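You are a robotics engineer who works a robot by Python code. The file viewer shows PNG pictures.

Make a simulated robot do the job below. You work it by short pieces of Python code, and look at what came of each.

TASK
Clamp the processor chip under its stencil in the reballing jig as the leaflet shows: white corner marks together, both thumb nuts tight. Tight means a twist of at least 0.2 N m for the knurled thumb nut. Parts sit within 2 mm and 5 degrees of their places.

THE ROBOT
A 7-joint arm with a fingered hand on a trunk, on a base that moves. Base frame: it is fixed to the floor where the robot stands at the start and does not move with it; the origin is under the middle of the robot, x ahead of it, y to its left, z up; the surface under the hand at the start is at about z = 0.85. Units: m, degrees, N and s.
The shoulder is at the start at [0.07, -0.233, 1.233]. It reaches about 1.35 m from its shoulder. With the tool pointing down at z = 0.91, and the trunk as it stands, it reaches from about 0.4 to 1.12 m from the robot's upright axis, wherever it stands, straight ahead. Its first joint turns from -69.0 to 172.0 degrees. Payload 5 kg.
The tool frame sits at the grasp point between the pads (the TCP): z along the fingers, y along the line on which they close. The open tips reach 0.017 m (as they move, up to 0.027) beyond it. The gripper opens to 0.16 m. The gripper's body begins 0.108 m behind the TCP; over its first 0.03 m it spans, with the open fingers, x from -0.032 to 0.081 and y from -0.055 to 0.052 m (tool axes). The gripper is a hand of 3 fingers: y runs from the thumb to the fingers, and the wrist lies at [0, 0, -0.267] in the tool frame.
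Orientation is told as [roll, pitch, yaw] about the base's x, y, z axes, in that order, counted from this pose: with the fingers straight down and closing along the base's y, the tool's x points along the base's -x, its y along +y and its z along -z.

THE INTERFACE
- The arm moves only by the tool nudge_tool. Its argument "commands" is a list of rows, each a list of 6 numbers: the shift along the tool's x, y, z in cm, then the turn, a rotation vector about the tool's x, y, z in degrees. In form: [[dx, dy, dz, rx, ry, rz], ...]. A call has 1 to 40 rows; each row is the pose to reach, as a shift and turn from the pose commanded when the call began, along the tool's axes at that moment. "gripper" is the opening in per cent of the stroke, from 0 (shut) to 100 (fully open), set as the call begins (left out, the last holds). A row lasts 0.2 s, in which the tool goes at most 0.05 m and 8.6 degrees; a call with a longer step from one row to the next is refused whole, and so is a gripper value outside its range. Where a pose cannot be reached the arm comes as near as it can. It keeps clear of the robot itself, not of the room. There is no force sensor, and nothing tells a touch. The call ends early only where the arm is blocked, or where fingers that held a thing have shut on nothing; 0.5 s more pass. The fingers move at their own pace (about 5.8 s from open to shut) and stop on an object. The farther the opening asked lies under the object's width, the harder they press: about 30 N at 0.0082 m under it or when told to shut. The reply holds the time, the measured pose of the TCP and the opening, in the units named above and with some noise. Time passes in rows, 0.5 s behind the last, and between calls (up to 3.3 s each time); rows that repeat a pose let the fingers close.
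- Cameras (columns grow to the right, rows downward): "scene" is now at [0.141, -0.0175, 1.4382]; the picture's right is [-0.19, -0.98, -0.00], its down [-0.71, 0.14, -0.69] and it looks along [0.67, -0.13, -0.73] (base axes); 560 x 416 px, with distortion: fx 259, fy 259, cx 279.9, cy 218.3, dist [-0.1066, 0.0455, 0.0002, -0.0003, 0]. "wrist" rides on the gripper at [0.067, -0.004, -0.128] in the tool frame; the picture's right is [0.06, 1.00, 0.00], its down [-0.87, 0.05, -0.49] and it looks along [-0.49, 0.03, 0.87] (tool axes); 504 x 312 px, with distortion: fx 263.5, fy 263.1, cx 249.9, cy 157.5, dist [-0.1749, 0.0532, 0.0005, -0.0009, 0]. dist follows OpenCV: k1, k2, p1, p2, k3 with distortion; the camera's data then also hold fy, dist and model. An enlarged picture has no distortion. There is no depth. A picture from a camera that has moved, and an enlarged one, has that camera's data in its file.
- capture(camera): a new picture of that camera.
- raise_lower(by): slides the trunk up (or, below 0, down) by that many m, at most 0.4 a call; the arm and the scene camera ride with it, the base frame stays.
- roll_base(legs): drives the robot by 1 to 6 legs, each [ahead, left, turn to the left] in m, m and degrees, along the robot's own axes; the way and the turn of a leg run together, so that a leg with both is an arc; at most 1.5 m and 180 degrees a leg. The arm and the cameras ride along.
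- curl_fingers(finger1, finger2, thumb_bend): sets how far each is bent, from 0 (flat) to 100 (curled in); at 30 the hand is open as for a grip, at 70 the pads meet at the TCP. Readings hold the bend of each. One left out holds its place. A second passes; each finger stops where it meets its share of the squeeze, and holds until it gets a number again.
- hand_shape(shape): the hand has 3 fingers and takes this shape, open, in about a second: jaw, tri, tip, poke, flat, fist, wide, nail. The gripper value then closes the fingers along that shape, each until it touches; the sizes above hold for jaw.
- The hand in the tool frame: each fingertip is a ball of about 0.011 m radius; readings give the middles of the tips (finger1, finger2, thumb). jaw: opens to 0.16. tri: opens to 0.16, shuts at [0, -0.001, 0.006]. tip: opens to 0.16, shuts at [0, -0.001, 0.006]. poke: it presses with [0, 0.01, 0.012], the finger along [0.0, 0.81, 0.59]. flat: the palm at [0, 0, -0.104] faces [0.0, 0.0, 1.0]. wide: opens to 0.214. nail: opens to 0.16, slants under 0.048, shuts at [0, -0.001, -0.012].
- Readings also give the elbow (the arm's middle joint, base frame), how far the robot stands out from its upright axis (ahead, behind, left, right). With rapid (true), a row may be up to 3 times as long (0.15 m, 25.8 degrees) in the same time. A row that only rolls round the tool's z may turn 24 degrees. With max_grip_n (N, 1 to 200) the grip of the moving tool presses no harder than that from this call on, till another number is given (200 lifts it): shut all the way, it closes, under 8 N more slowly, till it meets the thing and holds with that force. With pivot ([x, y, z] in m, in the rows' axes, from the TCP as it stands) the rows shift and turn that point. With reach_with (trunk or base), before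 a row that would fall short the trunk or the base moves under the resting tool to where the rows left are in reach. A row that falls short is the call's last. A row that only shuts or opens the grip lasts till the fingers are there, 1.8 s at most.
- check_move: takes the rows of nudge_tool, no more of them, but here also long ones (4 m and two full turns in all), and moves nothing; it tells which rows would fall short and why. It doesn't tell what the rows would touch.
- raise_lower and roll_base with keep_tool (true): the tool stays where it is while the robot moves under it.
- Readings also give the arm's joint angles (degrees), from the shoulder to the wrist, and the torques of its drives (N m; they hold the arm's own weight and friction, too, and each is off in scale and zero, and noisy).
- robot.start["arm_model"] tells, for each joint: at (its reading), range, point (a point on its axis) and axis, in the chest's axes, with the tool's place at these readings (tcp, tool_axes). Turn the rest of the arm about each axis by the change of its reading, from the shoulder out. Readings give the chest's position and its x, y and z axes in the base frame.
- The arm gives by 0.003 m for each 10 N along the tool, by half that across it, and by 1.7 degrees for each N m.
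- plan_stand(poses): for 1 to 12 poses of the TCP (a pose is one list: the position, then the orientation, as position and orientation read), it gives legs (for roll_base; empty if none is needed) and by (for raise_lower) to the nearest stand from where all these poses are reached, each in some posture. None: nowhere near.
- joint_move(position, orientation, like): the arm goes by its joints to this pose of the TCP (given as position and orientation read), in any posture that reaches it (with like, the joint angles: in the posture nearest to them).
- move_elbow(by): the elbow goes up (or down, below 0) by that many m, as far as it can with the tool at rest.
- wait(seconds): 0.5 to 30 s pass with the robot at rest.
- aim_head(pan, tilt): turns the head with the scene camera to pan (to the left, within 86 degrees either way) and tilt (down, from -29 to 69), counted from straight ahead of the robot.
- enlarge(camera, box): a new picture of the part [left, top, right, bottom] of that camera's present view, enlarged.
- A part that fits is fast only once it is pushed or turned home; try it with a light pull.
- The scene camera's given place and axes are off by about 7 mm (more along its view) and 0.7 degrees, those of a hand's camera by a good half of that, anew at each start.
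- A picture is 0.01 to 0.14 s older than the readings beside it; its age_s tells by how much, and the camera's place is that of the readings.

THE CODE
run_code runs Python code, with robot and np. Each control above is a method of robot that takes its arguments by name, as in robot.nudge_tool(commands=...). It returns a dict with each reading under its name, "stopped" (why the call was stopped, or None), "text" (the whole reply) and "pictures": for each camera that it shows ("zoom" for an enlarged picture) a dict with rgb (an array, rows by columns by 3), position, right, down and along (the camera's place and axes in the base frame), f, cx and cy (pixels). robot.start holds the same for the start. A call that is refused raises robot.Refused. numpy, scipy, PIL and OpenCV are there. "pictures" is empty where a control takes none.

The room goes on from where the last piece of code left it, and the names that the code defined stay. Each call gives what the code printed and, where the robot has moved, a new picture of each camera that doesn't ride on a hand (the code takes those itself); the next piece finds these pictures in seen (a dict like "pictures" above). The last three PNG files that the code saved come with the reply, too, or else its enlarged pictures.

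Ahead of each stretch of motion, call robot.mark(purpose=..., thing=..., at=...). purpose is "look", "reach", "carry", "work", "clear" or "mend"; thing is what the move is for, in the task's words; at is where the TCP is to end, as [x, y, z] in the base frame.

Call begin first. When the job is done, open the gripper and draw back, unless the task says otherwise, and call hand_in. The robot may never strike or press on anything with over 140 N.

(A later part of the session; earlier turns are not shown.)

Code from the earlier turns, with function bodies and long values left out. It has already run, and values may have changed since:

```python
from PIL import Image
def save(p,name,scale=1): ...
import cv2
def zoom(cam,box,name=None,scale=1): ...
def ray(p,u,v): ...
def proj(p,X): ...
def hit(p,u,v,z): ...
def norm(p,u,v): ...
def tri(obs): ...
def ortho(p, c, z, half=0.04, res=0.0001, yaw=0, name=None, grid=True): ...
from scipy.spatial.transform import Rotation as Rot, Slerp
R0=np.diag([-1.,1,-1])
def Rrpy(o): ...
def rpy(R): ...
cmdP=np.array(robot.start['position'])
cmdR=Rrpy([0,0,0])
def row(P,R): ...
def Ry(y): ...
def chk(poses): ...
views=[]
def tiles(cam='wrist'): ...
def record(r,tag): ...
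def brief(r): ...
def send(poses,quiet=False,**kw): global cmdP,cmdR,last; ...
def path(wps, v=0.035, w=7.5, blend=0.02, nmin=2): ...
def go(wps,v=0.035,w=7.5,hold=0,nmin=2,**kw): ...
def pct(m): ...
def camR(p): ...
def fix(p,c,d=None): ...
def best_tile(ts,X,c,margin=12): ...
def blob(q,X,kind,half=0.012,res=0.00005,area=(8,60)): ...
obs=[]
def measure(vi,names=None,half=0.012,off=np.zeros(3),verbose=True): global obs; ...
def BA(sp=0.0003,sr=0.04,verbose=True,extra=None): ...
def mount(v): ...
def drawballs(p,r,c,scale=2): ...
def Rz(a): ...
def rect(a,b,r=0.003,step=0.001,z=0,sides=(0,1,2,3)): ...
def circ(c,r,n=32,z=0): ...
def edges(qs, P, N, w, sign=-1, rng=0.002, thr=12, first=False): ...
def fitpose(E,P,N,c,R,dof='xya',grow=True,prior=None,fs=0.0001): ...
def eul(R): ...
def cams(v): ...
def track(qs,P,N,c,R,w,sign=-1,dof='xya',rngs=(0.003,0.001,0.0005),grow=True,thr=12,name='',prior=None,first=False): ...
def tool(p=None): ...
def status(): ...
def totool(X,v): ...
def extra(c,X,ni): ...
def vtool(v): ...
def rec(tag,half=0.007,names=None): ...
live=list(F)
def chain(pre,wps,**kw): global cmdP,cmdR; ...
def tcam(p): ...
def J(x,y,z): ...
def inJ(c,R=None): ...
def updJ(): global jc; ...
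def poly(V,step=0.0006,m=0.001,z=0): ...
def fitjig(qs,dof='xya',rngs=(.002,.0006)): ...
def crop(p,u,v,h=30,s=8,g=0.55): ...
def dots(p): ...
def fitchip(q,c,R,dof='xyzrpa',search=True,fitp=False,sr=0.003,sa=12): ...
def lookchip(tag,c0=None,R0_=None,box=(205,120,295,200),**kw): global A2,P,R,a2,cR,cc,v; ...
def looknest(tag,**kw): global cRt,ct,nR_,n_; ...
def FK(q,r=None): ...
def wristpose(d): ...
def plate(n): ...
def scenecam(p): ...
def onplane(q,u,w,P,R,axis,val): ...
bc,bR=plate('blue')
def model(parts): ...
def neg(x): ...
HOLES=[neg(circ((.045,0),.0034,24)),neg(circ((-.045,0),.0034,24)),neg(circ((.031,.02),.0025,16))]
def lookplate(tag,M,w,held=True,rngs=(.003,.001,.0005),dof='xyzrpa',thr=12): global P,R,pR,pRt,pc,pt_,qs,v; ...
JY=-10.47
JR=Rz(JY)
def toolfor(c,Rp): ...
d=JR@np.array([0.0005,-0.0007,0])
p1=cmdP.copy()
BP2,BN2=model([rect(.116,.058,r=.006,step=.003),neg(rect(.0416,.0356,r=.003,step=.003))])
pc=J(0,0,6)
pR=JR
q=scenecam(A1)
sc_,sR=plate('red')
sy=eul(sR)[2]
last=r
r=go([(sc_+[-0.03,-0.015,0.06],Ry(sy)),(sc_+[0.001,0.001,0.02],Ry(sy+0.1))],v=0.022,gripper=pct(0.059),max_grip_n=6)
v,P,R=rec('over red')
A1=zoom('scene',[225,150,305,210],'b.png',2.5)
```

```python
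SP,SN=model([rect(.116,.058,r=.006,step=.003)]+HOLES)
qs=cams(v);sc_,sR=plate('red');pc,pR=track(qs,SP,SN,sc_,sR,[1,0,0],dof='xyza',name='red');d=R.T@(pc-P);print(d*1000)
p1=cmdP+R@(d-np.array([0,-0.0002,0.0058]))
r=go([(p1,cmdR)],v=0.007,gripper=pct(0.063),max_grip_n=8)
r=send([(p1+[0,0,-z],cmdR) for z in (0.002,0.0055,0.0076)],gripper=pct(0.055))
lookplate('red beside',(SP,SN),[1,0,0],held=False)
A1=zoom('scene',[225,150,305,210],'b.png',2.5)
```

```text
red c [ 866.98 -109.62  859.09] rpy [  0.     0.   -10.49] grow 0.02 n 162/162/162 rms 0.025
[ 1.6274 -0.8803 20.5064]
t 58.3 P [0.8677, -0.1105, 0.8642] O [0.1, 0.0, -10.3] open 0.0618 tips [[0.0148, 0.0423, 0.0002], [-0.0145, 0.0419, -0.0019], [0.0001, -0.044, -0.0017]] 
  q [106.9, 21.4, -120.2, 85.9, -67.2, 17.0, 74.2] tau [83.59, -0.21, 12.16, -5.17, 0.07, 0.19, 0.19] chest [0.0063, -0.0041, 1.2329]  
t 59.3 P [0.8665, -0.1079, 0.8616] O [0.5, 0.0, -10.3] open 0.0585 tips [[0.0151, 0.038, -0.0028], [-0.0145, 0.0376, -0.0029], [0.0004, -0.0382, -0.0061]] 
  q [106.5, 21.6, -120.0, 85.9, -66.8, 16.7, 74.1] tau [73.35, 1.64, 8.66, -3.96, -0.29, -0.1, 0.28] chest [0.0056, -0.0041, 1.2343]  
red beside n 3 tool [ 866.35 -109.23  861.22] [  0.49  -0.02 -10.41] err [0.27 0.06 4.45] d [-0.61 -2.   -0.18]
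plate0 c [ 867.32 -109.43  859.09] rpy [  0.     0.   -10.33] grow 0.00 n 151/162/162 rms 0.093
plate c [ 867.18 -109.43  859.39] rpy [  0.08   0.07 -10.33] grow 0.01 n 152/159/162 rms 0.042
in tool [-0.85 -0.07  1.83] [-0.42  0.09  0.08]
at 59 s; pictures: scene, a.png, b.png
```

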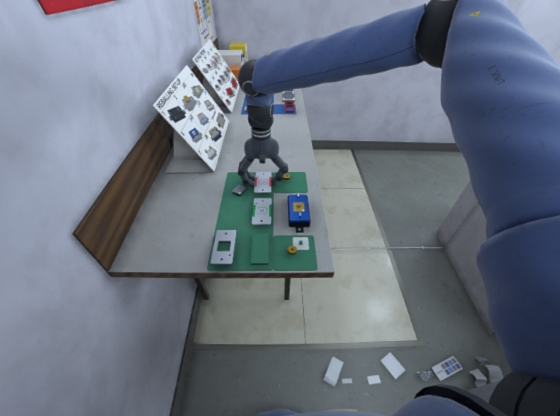

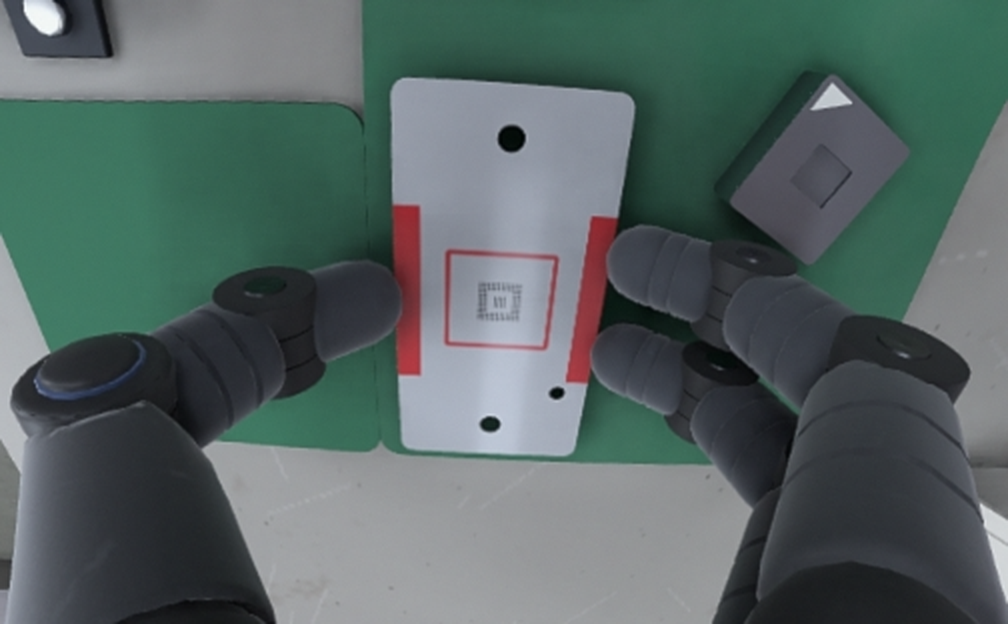

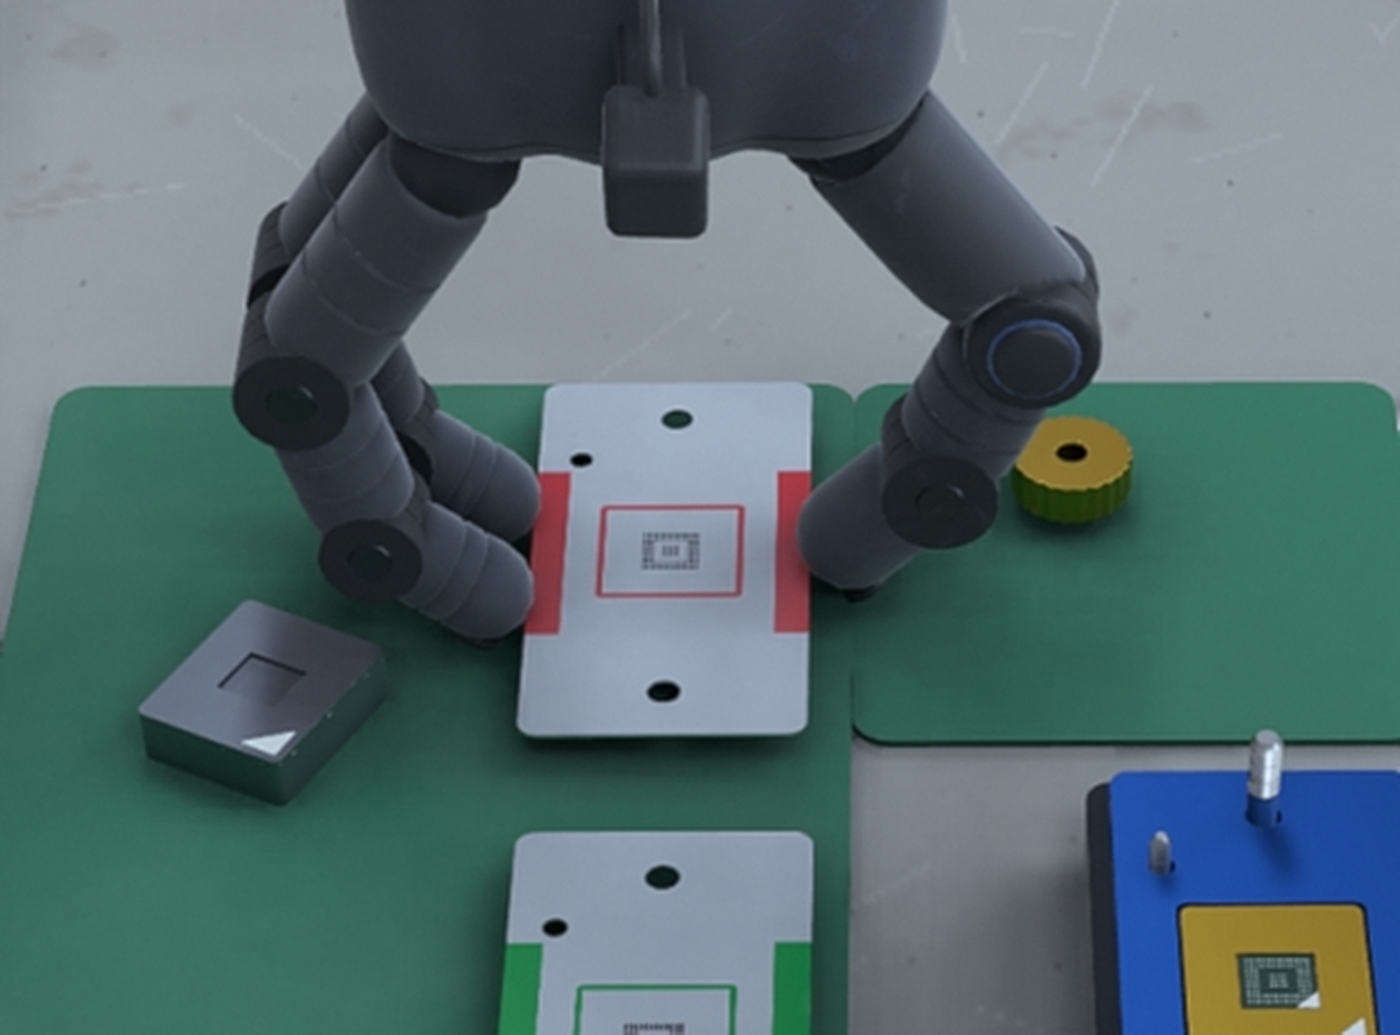

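```python
for n in('red1','red2','redk'): live.remove(n)
obs=[o for o in obs if o[0]!=len(views)-1]
robot.mark(purpose='mend',thing='red stencil',at=[float(x) for x in p1])
r=send([(p1+[0,0.001,-0.003],cmdR),(p1+[0,0.0015,0],cmdR)])
r=send([(cmdP,cmdR)],gripper=pct(0.0519))
lookplate('red beside2',(SP,SN),[1,0,0],held=False)
A1=zoom('scene',[225,150,305,210],'b.png',2.5)
```

```text
t 60.2 P [0.8667, -0.1059, 0.8651] O [0.1, 0.0, -10.3] open 0.057 tips [[0.0144, 0.0368, -0.0039], [-0.015, 0.0368, -0.0041], [-0.0001, -0.0356, -0.0073]] 
  q [106.7, 21.2, -119.9, 85.8, -67.4, 16.9, 74.2] tau [83.61, -0.32, 12.82, -5.48, -0.12, 0.18, 0.28] chest [0.0081, -0.0035, 1.2352]  
t 61.5 P [0.8667, -0.106, 0.865] O [0.1, 0.0, -10.3] open 0.0543 tips [[0.0151, 0.0355, -0.0064], [-0.0152, 0.0352, -0.006], [0.0001, -0.0349, -0.0104]] 
  q [106.7, 21.2, -119.9, 85.8, -67.4, 16.9, 74.2] tau [82.2, -1.05, 12.52, -5.11, 0.3, 0.28, 0.29] chest [0.0082, -0.0036, 1.2352]  
red beside2 n 1 tool [ 868.   -107.01  864.94] [  0.08   0.09 -10.36] err [1.92 0.77 0.57] d [ 0.17 -0.2  -0.09]
plate0 c [ 868.35 -106.93  859.39] rpy [  0.08   0.07 -10.31] grow 0.00 n 99/153/162 rms 0.069
plate c [ 868.3  -106.92  859.56] rpy [  0.02   0.15 -10.31] grow 0.01 n 146/147/162 rms 0.037
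in tool [-0.29  0.14  5.38] [-0.06  0.06  0.06]
at 61 s; pictures: scene, a.png, b.png
```

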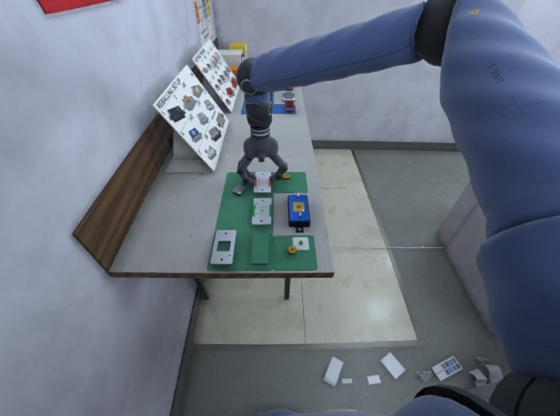

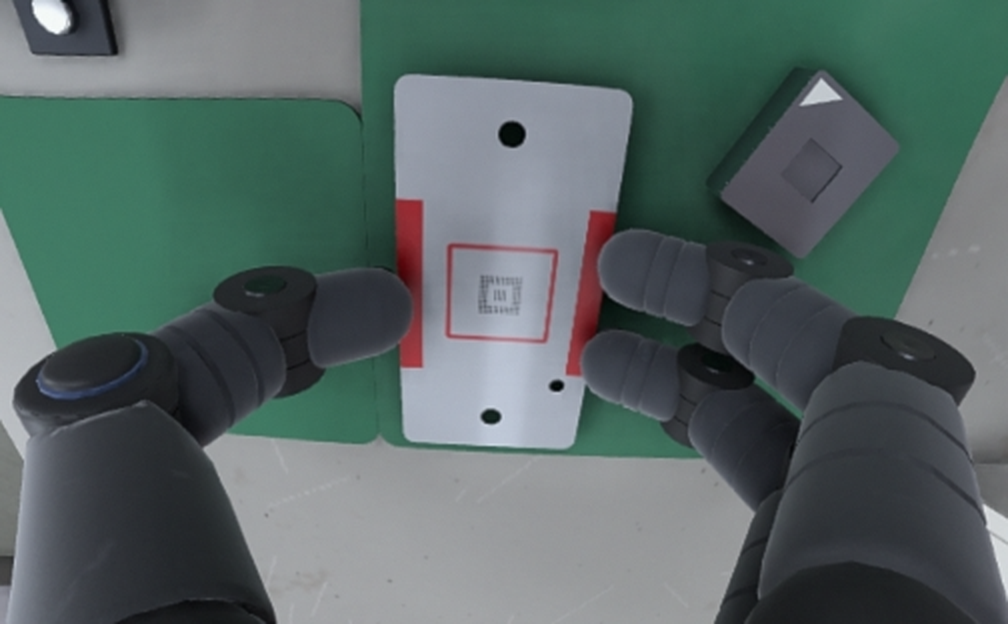

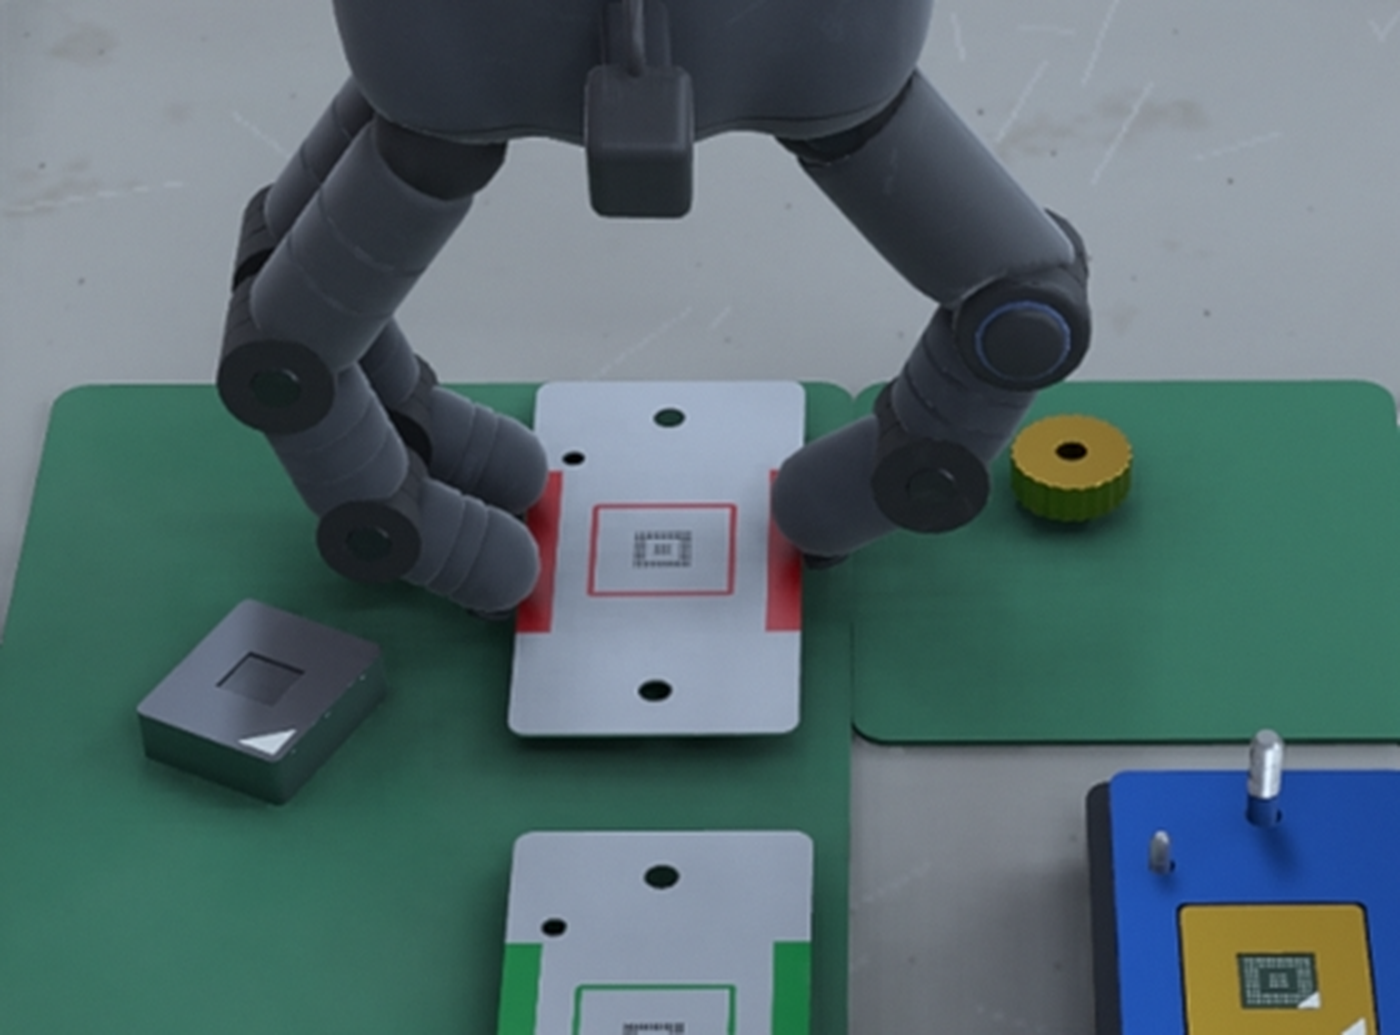

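```python
Z1=zoom('wrist',[150,120,234,172]);Z2=zoom('wrist',[270,150,354,202])
def big(p,s=2,g=0.6): return (255*(cv2.resize(p['rgb'],None,fx=s,fy=s,interpolation=cv2.INTER_CUBIC)/255.)**g).astype(np.uint8)
Image.fromarray(np.vstack([big(Z1),big(Z2)])).save('a.png')
acc=np.mean([zoom('scene',[225,150,305,210])['rgb'].astype(float) for i in range(4)],0).astype(np.uint8);pp=dict(rgb=acc)
Image.fromarray(np.hstack([crop(pp,200,225,45,8),crop(pp,330,210,45,8)])).save('b.png')
print(last['text'])
```

```text
time: 61.5
position: [0.8667, -0.106, 0.865]
orientation: [0.1, 0.0, -10.3]
opening: 0.0543
shape: nail
bend: [60.0, 60.0, 46.0]
fingertips: [[0.0151, 0.0355, -0.0064], [-0.0152, 0.0352, -0.006], [0.0001, -0.0349, -0.0104]]
joint angles: [106.7, 21.2, -119.9, 85.8, -67.4, 16.9, 74.2]
joint torques: [82.2, -1.05, 12.52, -5.11, 0.3, 0.28, 0.29]
elbow: [0.5892, -0.4054, 1.3715]
joints allow a turn about the tool's z of: [100.0, -260.0]
trunk travel left (down, up): [-0.624, 0.316]
robot x, y, heading: [0.0007, -0.0006, 0.1]
stands out: [0.926, 0.28, 0.28, 0.509]
chest position: [0.0082, -0.0036, 1.2352]
chest axes: [[1.0, 0.0, -0.0054], [0.0, 1.0, 0.0029], [0.0054, -0.0029, 1.0]]
head pan, tilt: [-10.7, 46.4]
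at 61 s; pictures: a.png, b.png
```

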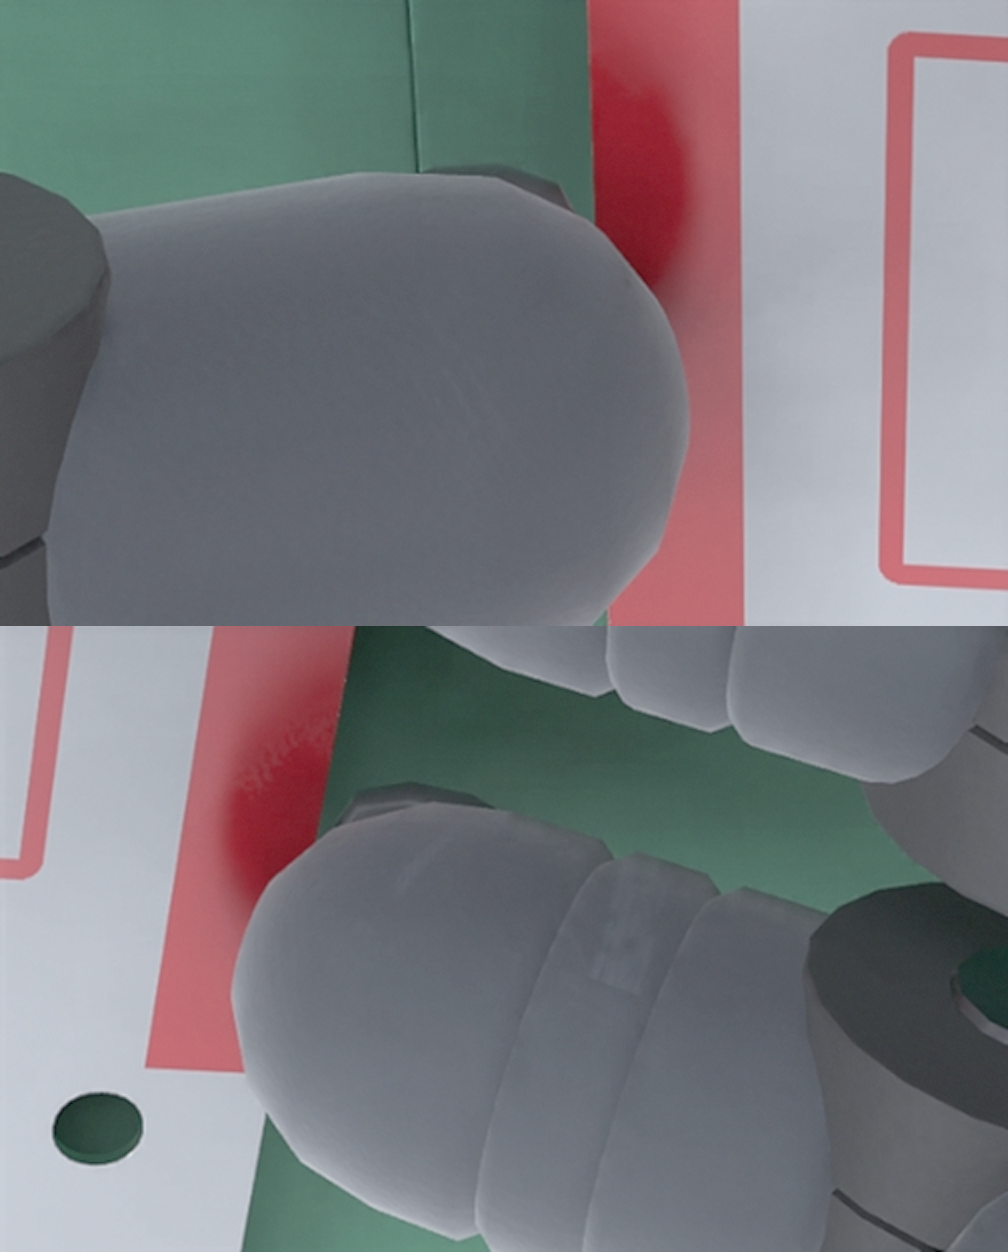

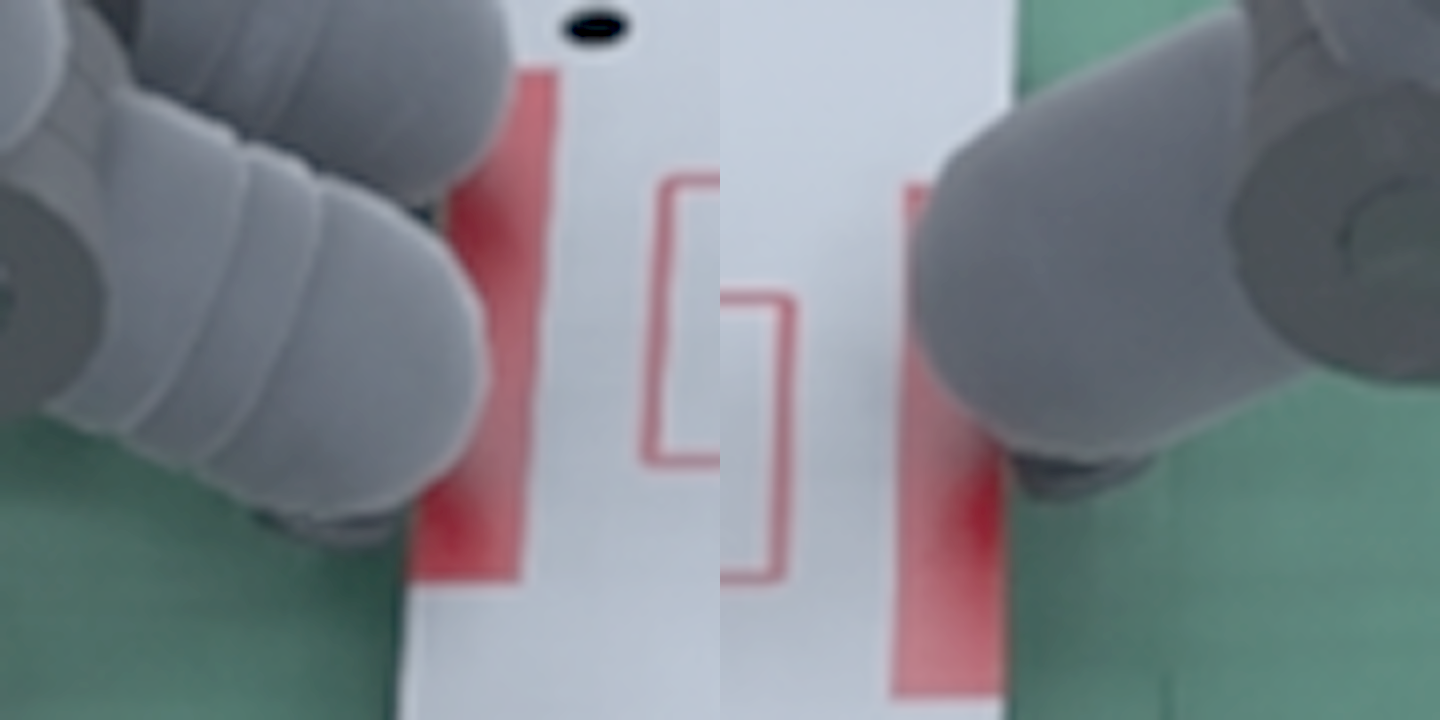

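```python
robot.mark(purpose='reach',thing='red stencil',at=[float(x) for x in cmdP+[0,-0.002,-0.0035]])
def about(P_,R_,piv,rv):
    Q=Rot.from_rotvec(rv,degrees=True).as_matrix();c=P_+R_@piv;return c+Q@(P_-c),Q@R_
pa=cmdP+[0,0,-0.0018];pb=pa+JR@[0,-0.0018,0];piv=np.array([0,0.031,0.004])
r=send([(pa,cmdR),(pb,cmdR)]+[about(pb,cmdR,piv,JR[:,0]*a) for a in (0.8,2.2,3.4)])
lookplate('red hooked',(SP,SN),[1,0,0],held=False)
A1=zoom('scene',[225,150,305,210],'b.png',2.5)
Z1=zoom('wrist',[150,120,234,172]);Z2=zoom('wrist',[270,150,354,202]);Image.fromarray(np.vstack([big(Z1),big(Z2)])).save('a.png')
```

```text
t 63.0 P [0.8658, -0.1087, 0.8599] O [3.3, 0.1, -10.3] open 0.0515 tips [[0.0151, 0.0363, -0.0091], [-0.0152, 0.0354, -0.0089], [0.0, -0.038, -0.0101]] 
  q [106.0, 23.7, -118.8, 87.2, -65.2, 16.4, 74.0] tau [82.33, 0.66, 13.92, -4.59, 0.38, 0.18, -0.04] chest [0.0081, -0.0039, 1.2352]  
red hooked n 1 tool [ 866.31 -109.75  860.56] [  3.31   0.15 -10.35] err [ 0.59 -0.02 -0.17] d [ 0.15 -0.53 -0.34]
plate0 c [ 868.42 -107.45  859.56] rpy [ 0.02  0.15 -9.82] grow 0.00 n 129/156/162 rms 0.113
plate c [ 868.04 -107.4   860.02] rpy [ 0.01  0.1  -9.85] grow 0.02 n 150/153/162 rms 0.033
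in tool [-1.28  2.59  0.68] [-3.3  -0.02  0.5 ]
at 63 s; pictures: scene, b.png, a.png
```

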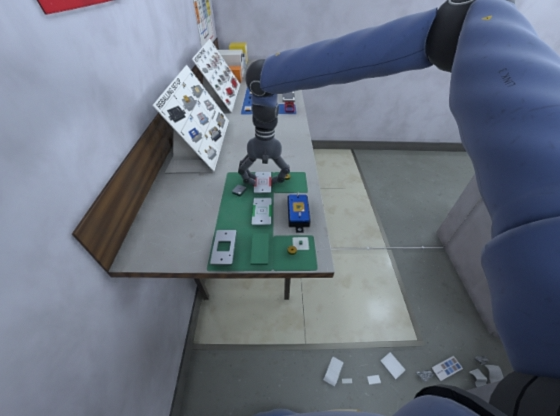

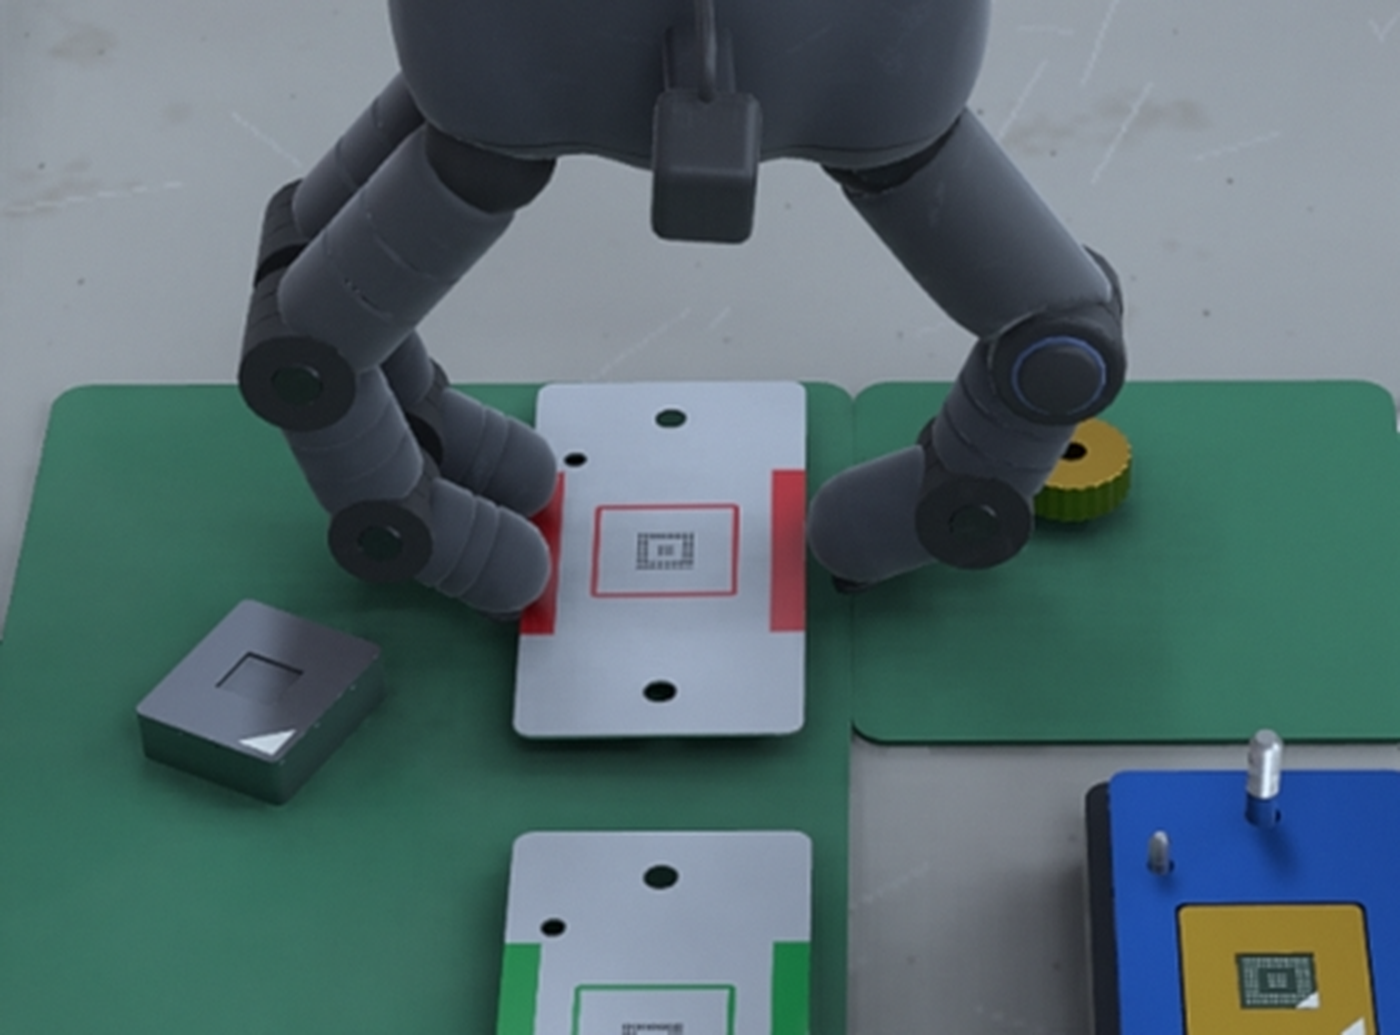

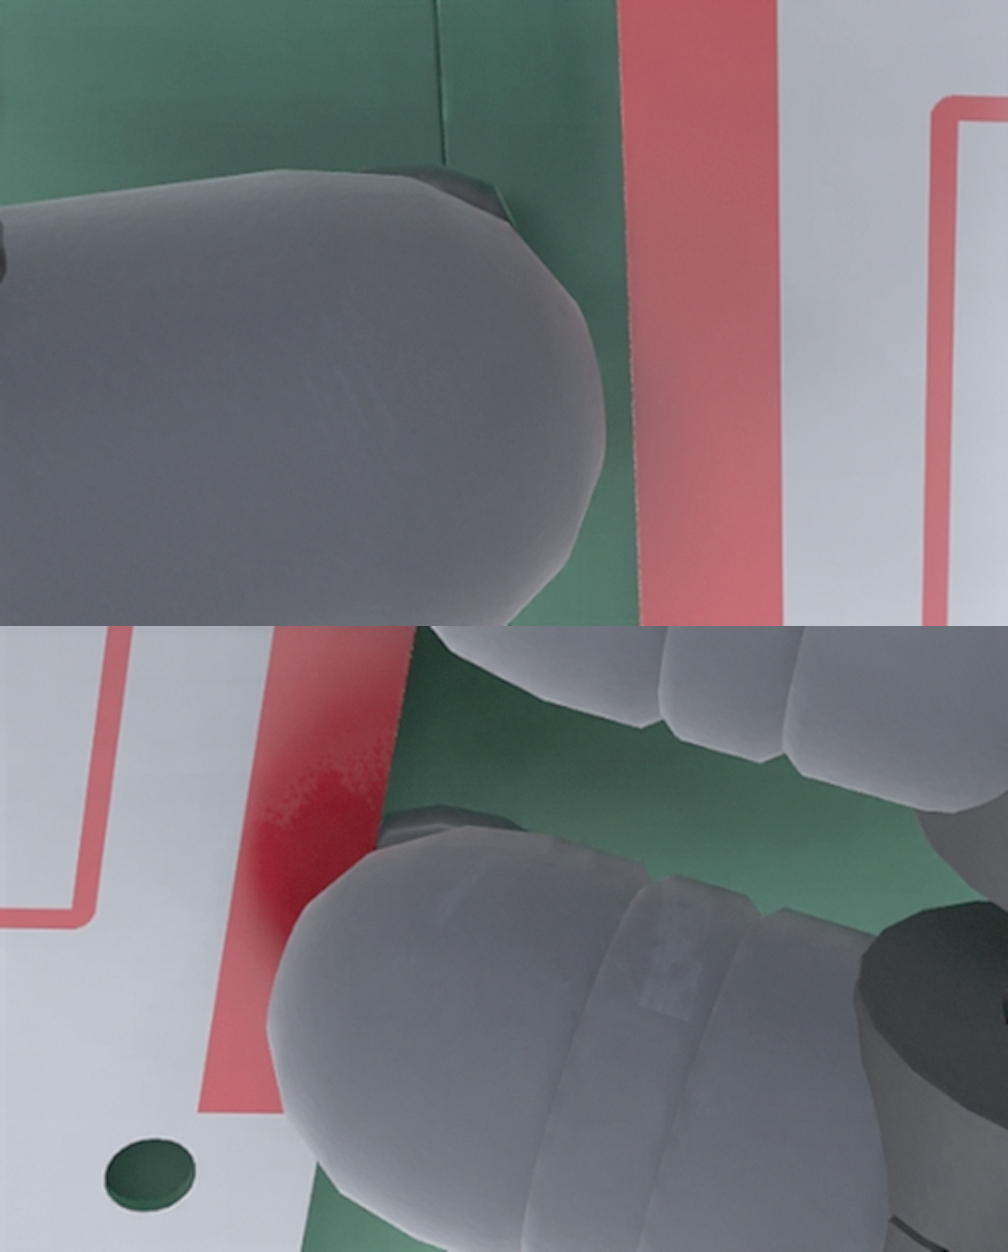

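```python
r=send([(cmdP+JR@[0.0008,0.0008,-0.0017],cmdR)],quiet=True)
r=send([(cmdP,cmdR)],gripper=0,max_grip_n=8)
lookplate('red gripped',(SP,SN),[1,0,0],held=False,rngs=(.004,.003,.001,.0005))
A1=zoom('scene',[225,150,305,210],'b.png',2.5)
Z1=zoom('wrist',[150,120,234,172]);Z2=zoom('wrist',[270,150,354,202]);Image.fromarray(np.vstack([big(Z1),big(Z2)])).save('a.png')
```

```text
t 67.7 P [0.8674, -0.1072, 0.861] O [3.2, 0.1, -10.3] open 0.0325 tips [[0.0154, 0.0203, -0.0097], [-0.0144, 0.0206, -0.009], [-0.0002, -0.0424, -0.0113]] 
  q [106.0, 23.4, -118.9, 86.7, -65.4, 16.6, 73.7] tau [74.67, 1.4, 9.78, -1.96, -0.27, 0.17, 0.23] chest [0.0069, -0.0028, 1.2328]  
red gripped n 0 tool [ 867.6  -108.05  863.21] [  3.22   0.07 -10.28] err [0.94 1.04 4.19] d [0. 0. 0.]
plate0 c [ 867.7  -107.89  860.02] rpy [  0.01   0.1  -10.01] grow 0.00 n 16/48/162 rms 0.057
Traceback (most recent call last):
  File "code42", line 14, in lookplate
    pc,pR=track(qs,*M,pc,pR,w,dof=dof,name='plate',rngs=rngs[1:],thr=thr)
          ~~~~~^^^^^^^^^^^^^^^^^^^^^^^^^^^^^^^^^^^^^^^^^^^^^^^^^^^^^^^^^^
  File "code13", line 47, in track
    E=edges(qs,c+P@R.T,N@R.T,w,sign,rng,thr,first);c,R,g,r=fitpose(E,P,N,c,R,dof,grow,prior)
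                                                           ~~~~~~~^^^^^^^^^^^^^^^^^^^^^^^^^^
  File "code13", line 41, in fitpose
    s=least_squares(f,np.zeros(len(sel)+grow),loss='cauchy',f_scale=fs,x_scale=0.001,gtol=1e-15,xtol=1e-12,ftol=1e-12);c2,R2,g,_=un(s.x);r=f(s.x)[:len(E)]
  File "code13", line 38, in f
    c2,R2,g,d=un(x);o=(O-c2)@R2;dd=Dr@R2;X=o+dd*((Pi[:,2]-o[:,2])/dd[:,2])[:,None]
                       ~^~~
ValueError: operands could not be broadcast together with shapes (0,) (3,)
at 68 s; pictures: scene, 591_zoom.png, 592_zoom.png, 593_zoom.png
```

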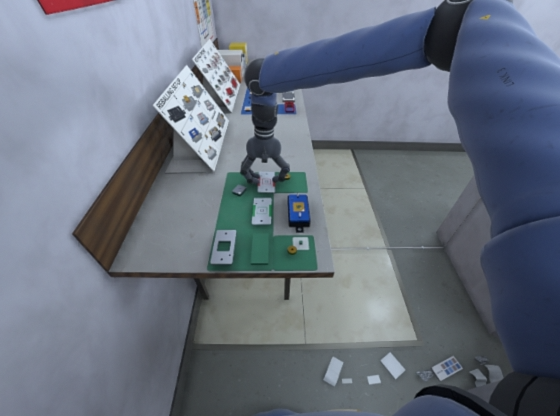

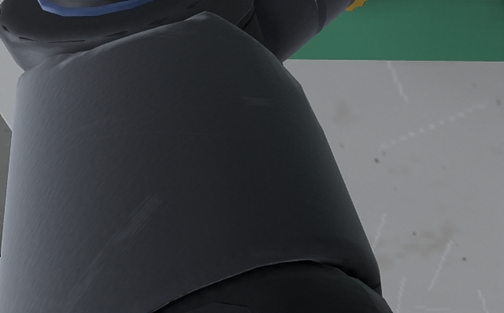

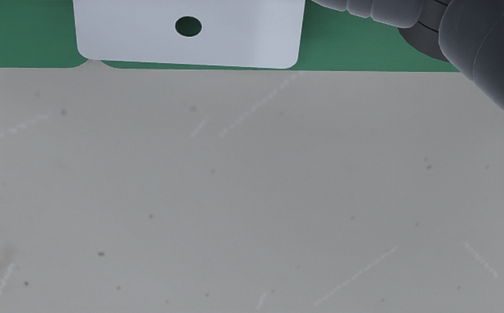

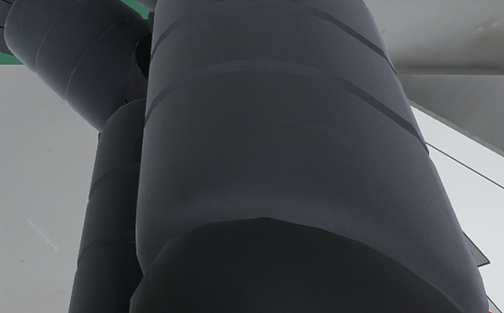

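```python
save(v['full'],'a.png',2);A1=zoom('scene',[225,150,305,210],'b.png',2.5)
Z1=zoom('wrist',[130,120,214,172]);Z2=zoom('wrist',[240,150,324,202]);Image.fromarray(np.vstack([big(Z1),big(Z2)])).save('c.png')
print(last['text'])
```

```text
time: 67.7
position: [0.8674, -0.1072, 0.861]
orientation: [3.2, 0.1, -10.3]
opening: 0.0325
shape: nail
bend: [70.0, 70.0, 42.0]
fingertips: [[0.0154, 0.0203, -0.0097], [-0.0144, 0.0206, -0.009], [-0.0002, -0.0424, -0.0113]]
joint angles: [106.0, 23.4, -118.9, 86.7, -65.4, 16.6, 73.7]
joint torques: [74.67, 1.4, 9.78, -1.96, -0.27, 0.17, 0.23]
elbow: [0.586, -0.4269, 1.3601]
joints allow a turn about the tool's z of: [100.0, -260.0]
trunk travel left (down, up): [-0.624, 0.316]
robot x, y, heading: [0.0007, -0.0006, 0.1]
stands out: [0.924, 0.28, 0.28, 0.529]
chest position: [0.0069, -0.0028, 1.2328]
chest axes: [[1.0, -0.0001, -0.0048], [0.0001, 1.0, 0.0028], [0.0048, -0.0028, 1.0]]
head pan, tilt: [-10.7, 46.4]
at 68 s; pictures: a.png, b.png, c.png
```

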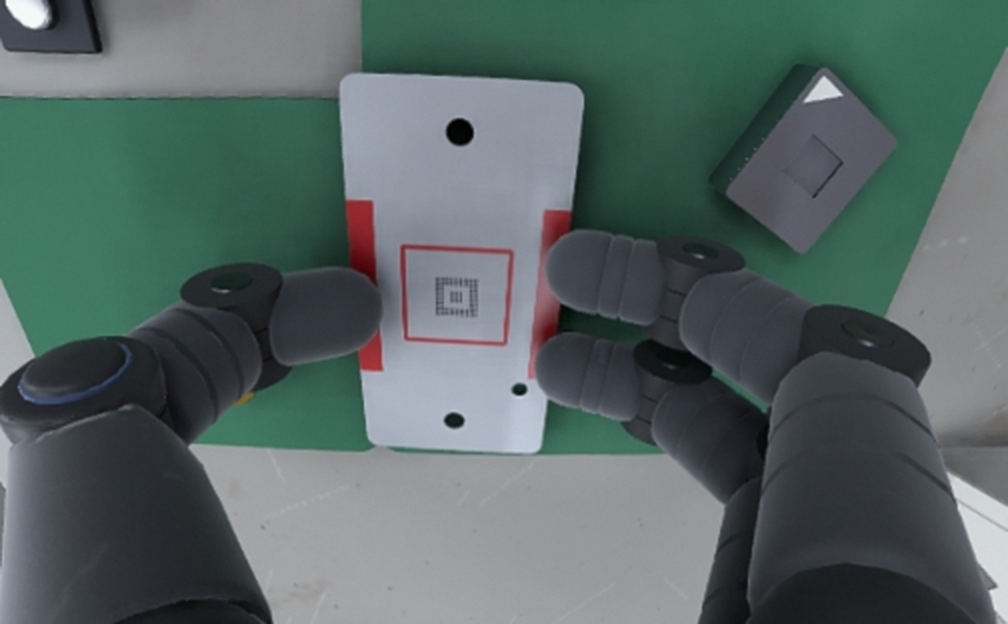

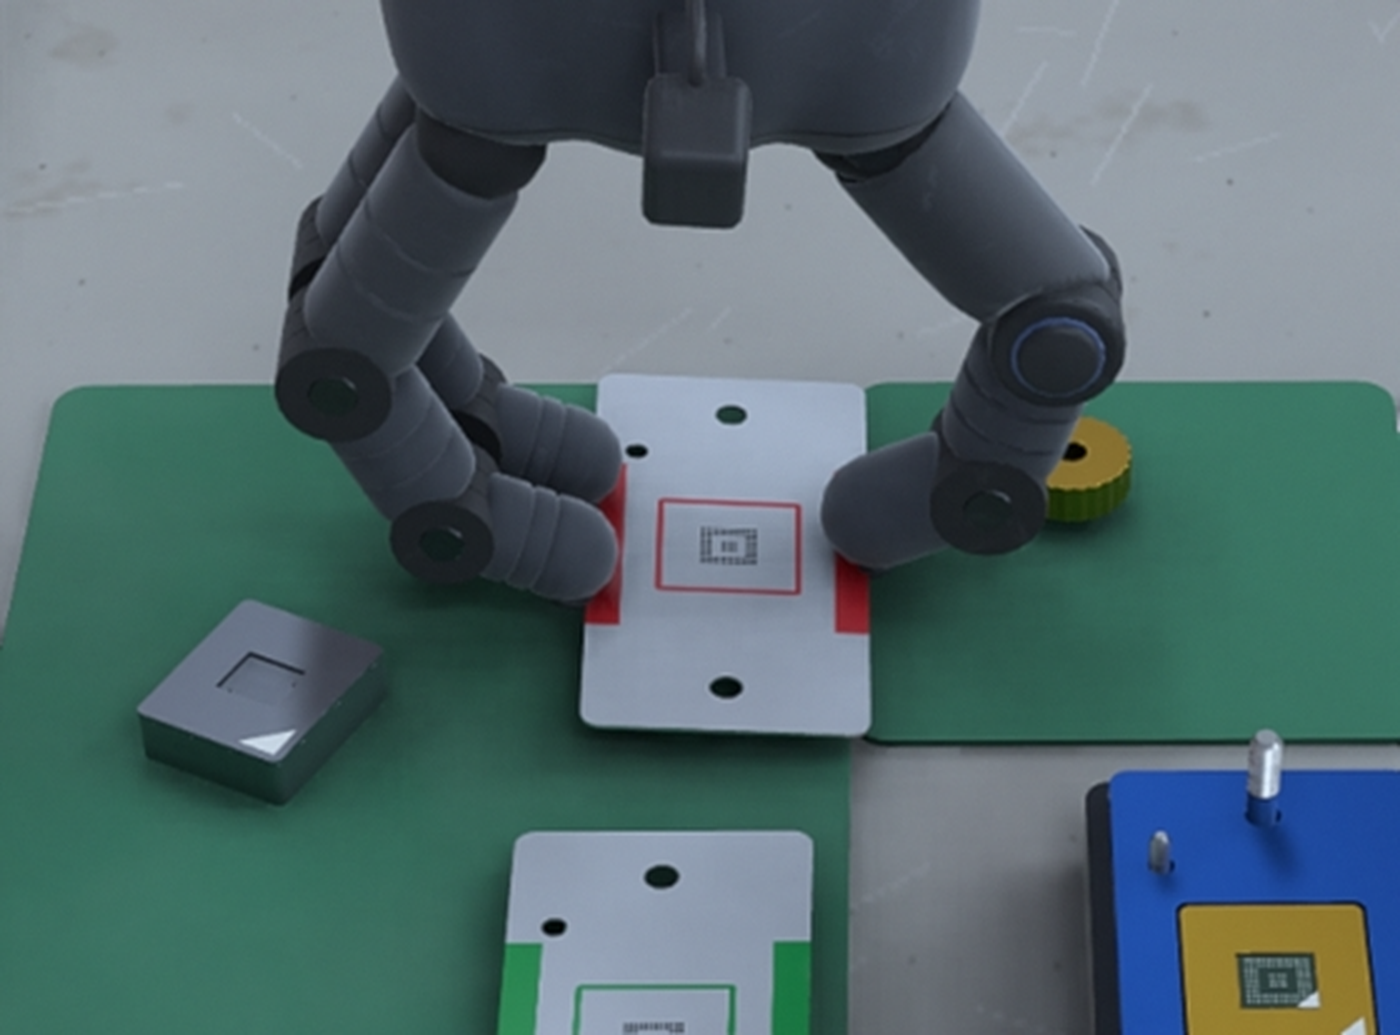

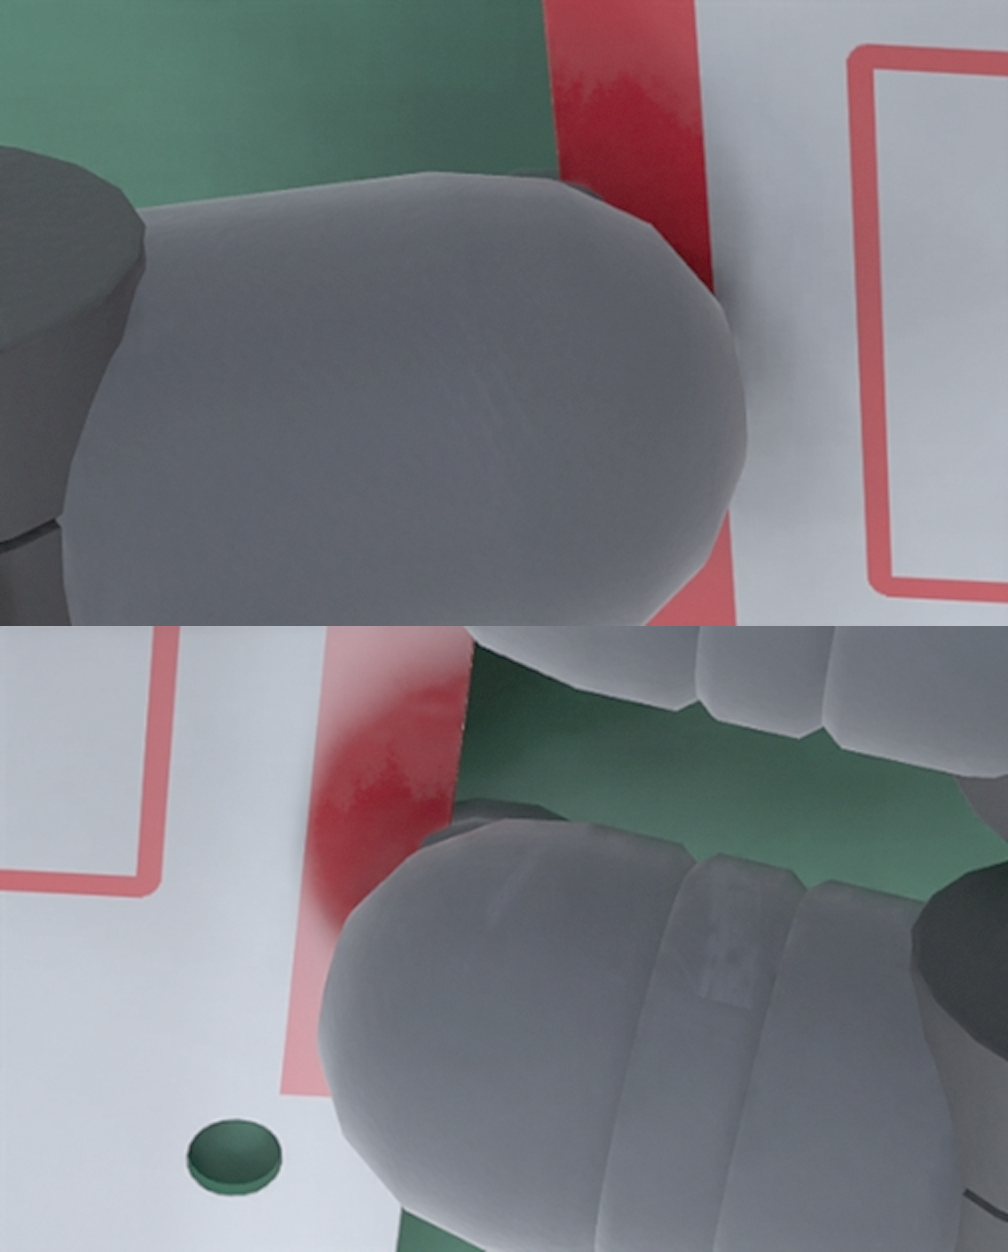

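```python
robot.mark(purpose='carry',thing='red stencil',at=[float(x) for x in J(0,11,9)])
r=go([(cmdP+[0,0,0.008],Rrpy([2.2,0,-10.3])),(cmdP+[0,0,0.022],Ry(-10.3))],v=0.008)
def findplate(v,P,R,yr=(-0.02,0.008)):
    # coarse search of the held plate across the pinch
    qs=cams(v);best=(-1,)
    for y in np.arange(*yr,0.002):
        c=P+R@np.array([pt_[0],y,pt_[2]]);Rr=R@pRt;Pm,Nm=rect(.116,.058,r=.006,step=.006,sides=(1,3))
        s=sum(e[3] for e in edges(qs,c+Pm@Rr.T,Nm@Rr.T,[1,0,0],-1,0.0015))
        if s>best[0]:best=(s,y)
    return best[1]
pt_=np.array([-0.001,-0.011,0.0]);pRt=R0.copy()
vv=dict(tiles=tiles());P,R=tool();pt_[1]=findplate(vv,P,R);print(pt_)
lookplate('red lifted',(SP,SN),[1,0,0],rngs=(.004,.003,.001,.0005))
A1=zoom('scene',[225,145,305,205],'b.png',2.5)
```

```text
time: 68.9
position: [0.8675, -0.1097, 0.8789]
orientation: [0.2, 0.0, -10.1]
opening: 0.0076
shape: nail
bend: [75.0, 75.0, 52.0]
fingertips: [[0.0146, 0.0084, -0.0114], [-0.0151, 0.0079, -0.0127], [0.0005, -0.0261, -0.0141]]
joint angles: [107.5, 21.8, -119.1, 86.0, -68.5, 17.5, 73.7]
joint torques: [82.86, 0.11, 12.49, -4.45, -0.09, 0.37, 0.16]
elbow: [0.5839, -0.4113, 1.3777]
joints allow a turn about the tool's z of: [100.0, -260.0]
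trunk travel left (down, up): [-0.624, 0.316]
robot x, y, heading: [0.0007, -0.0006, 0.1]
stands out: [0.927, 0.28, 0.28, 0.513]
chest position: [0.0067, -0.0033, 1.2337]
chest axes: [[1.0, -0.0001, -0.0053], [0.0001, 1.0, 0.0029], [0.0053, -0.0029, 1.0]]
head pan, tilt: [-10.7, 46.4]
stopped in row 5: the held thing left the tool; the commanded pose is now the measured one
[-0.001 -0.014  0.   ]
red lifted n 1 tool [ 868.61 -109.39  879.21] [  0.2    0.02 -10.16] err [1.11 0.31 0.31] d [-0.66 -0.18 -0.19]
plate0 c [ 864.72 -122.11  879.16] rpy [ 0.2   0.02 -9.16] grow 0.00 n 31/65/162 rms 0.085
plate c [ 863.54 -122.38  879.35] rpy [ -1.98   3.16 -10.05] grow -0.84 n 45/48/162 rms 0.047
in tool [  2.7  -13.68  -0.19] [-2.18  3.14  0.1 ]
at 69 s; pictures: scene, a.png, b.png
```

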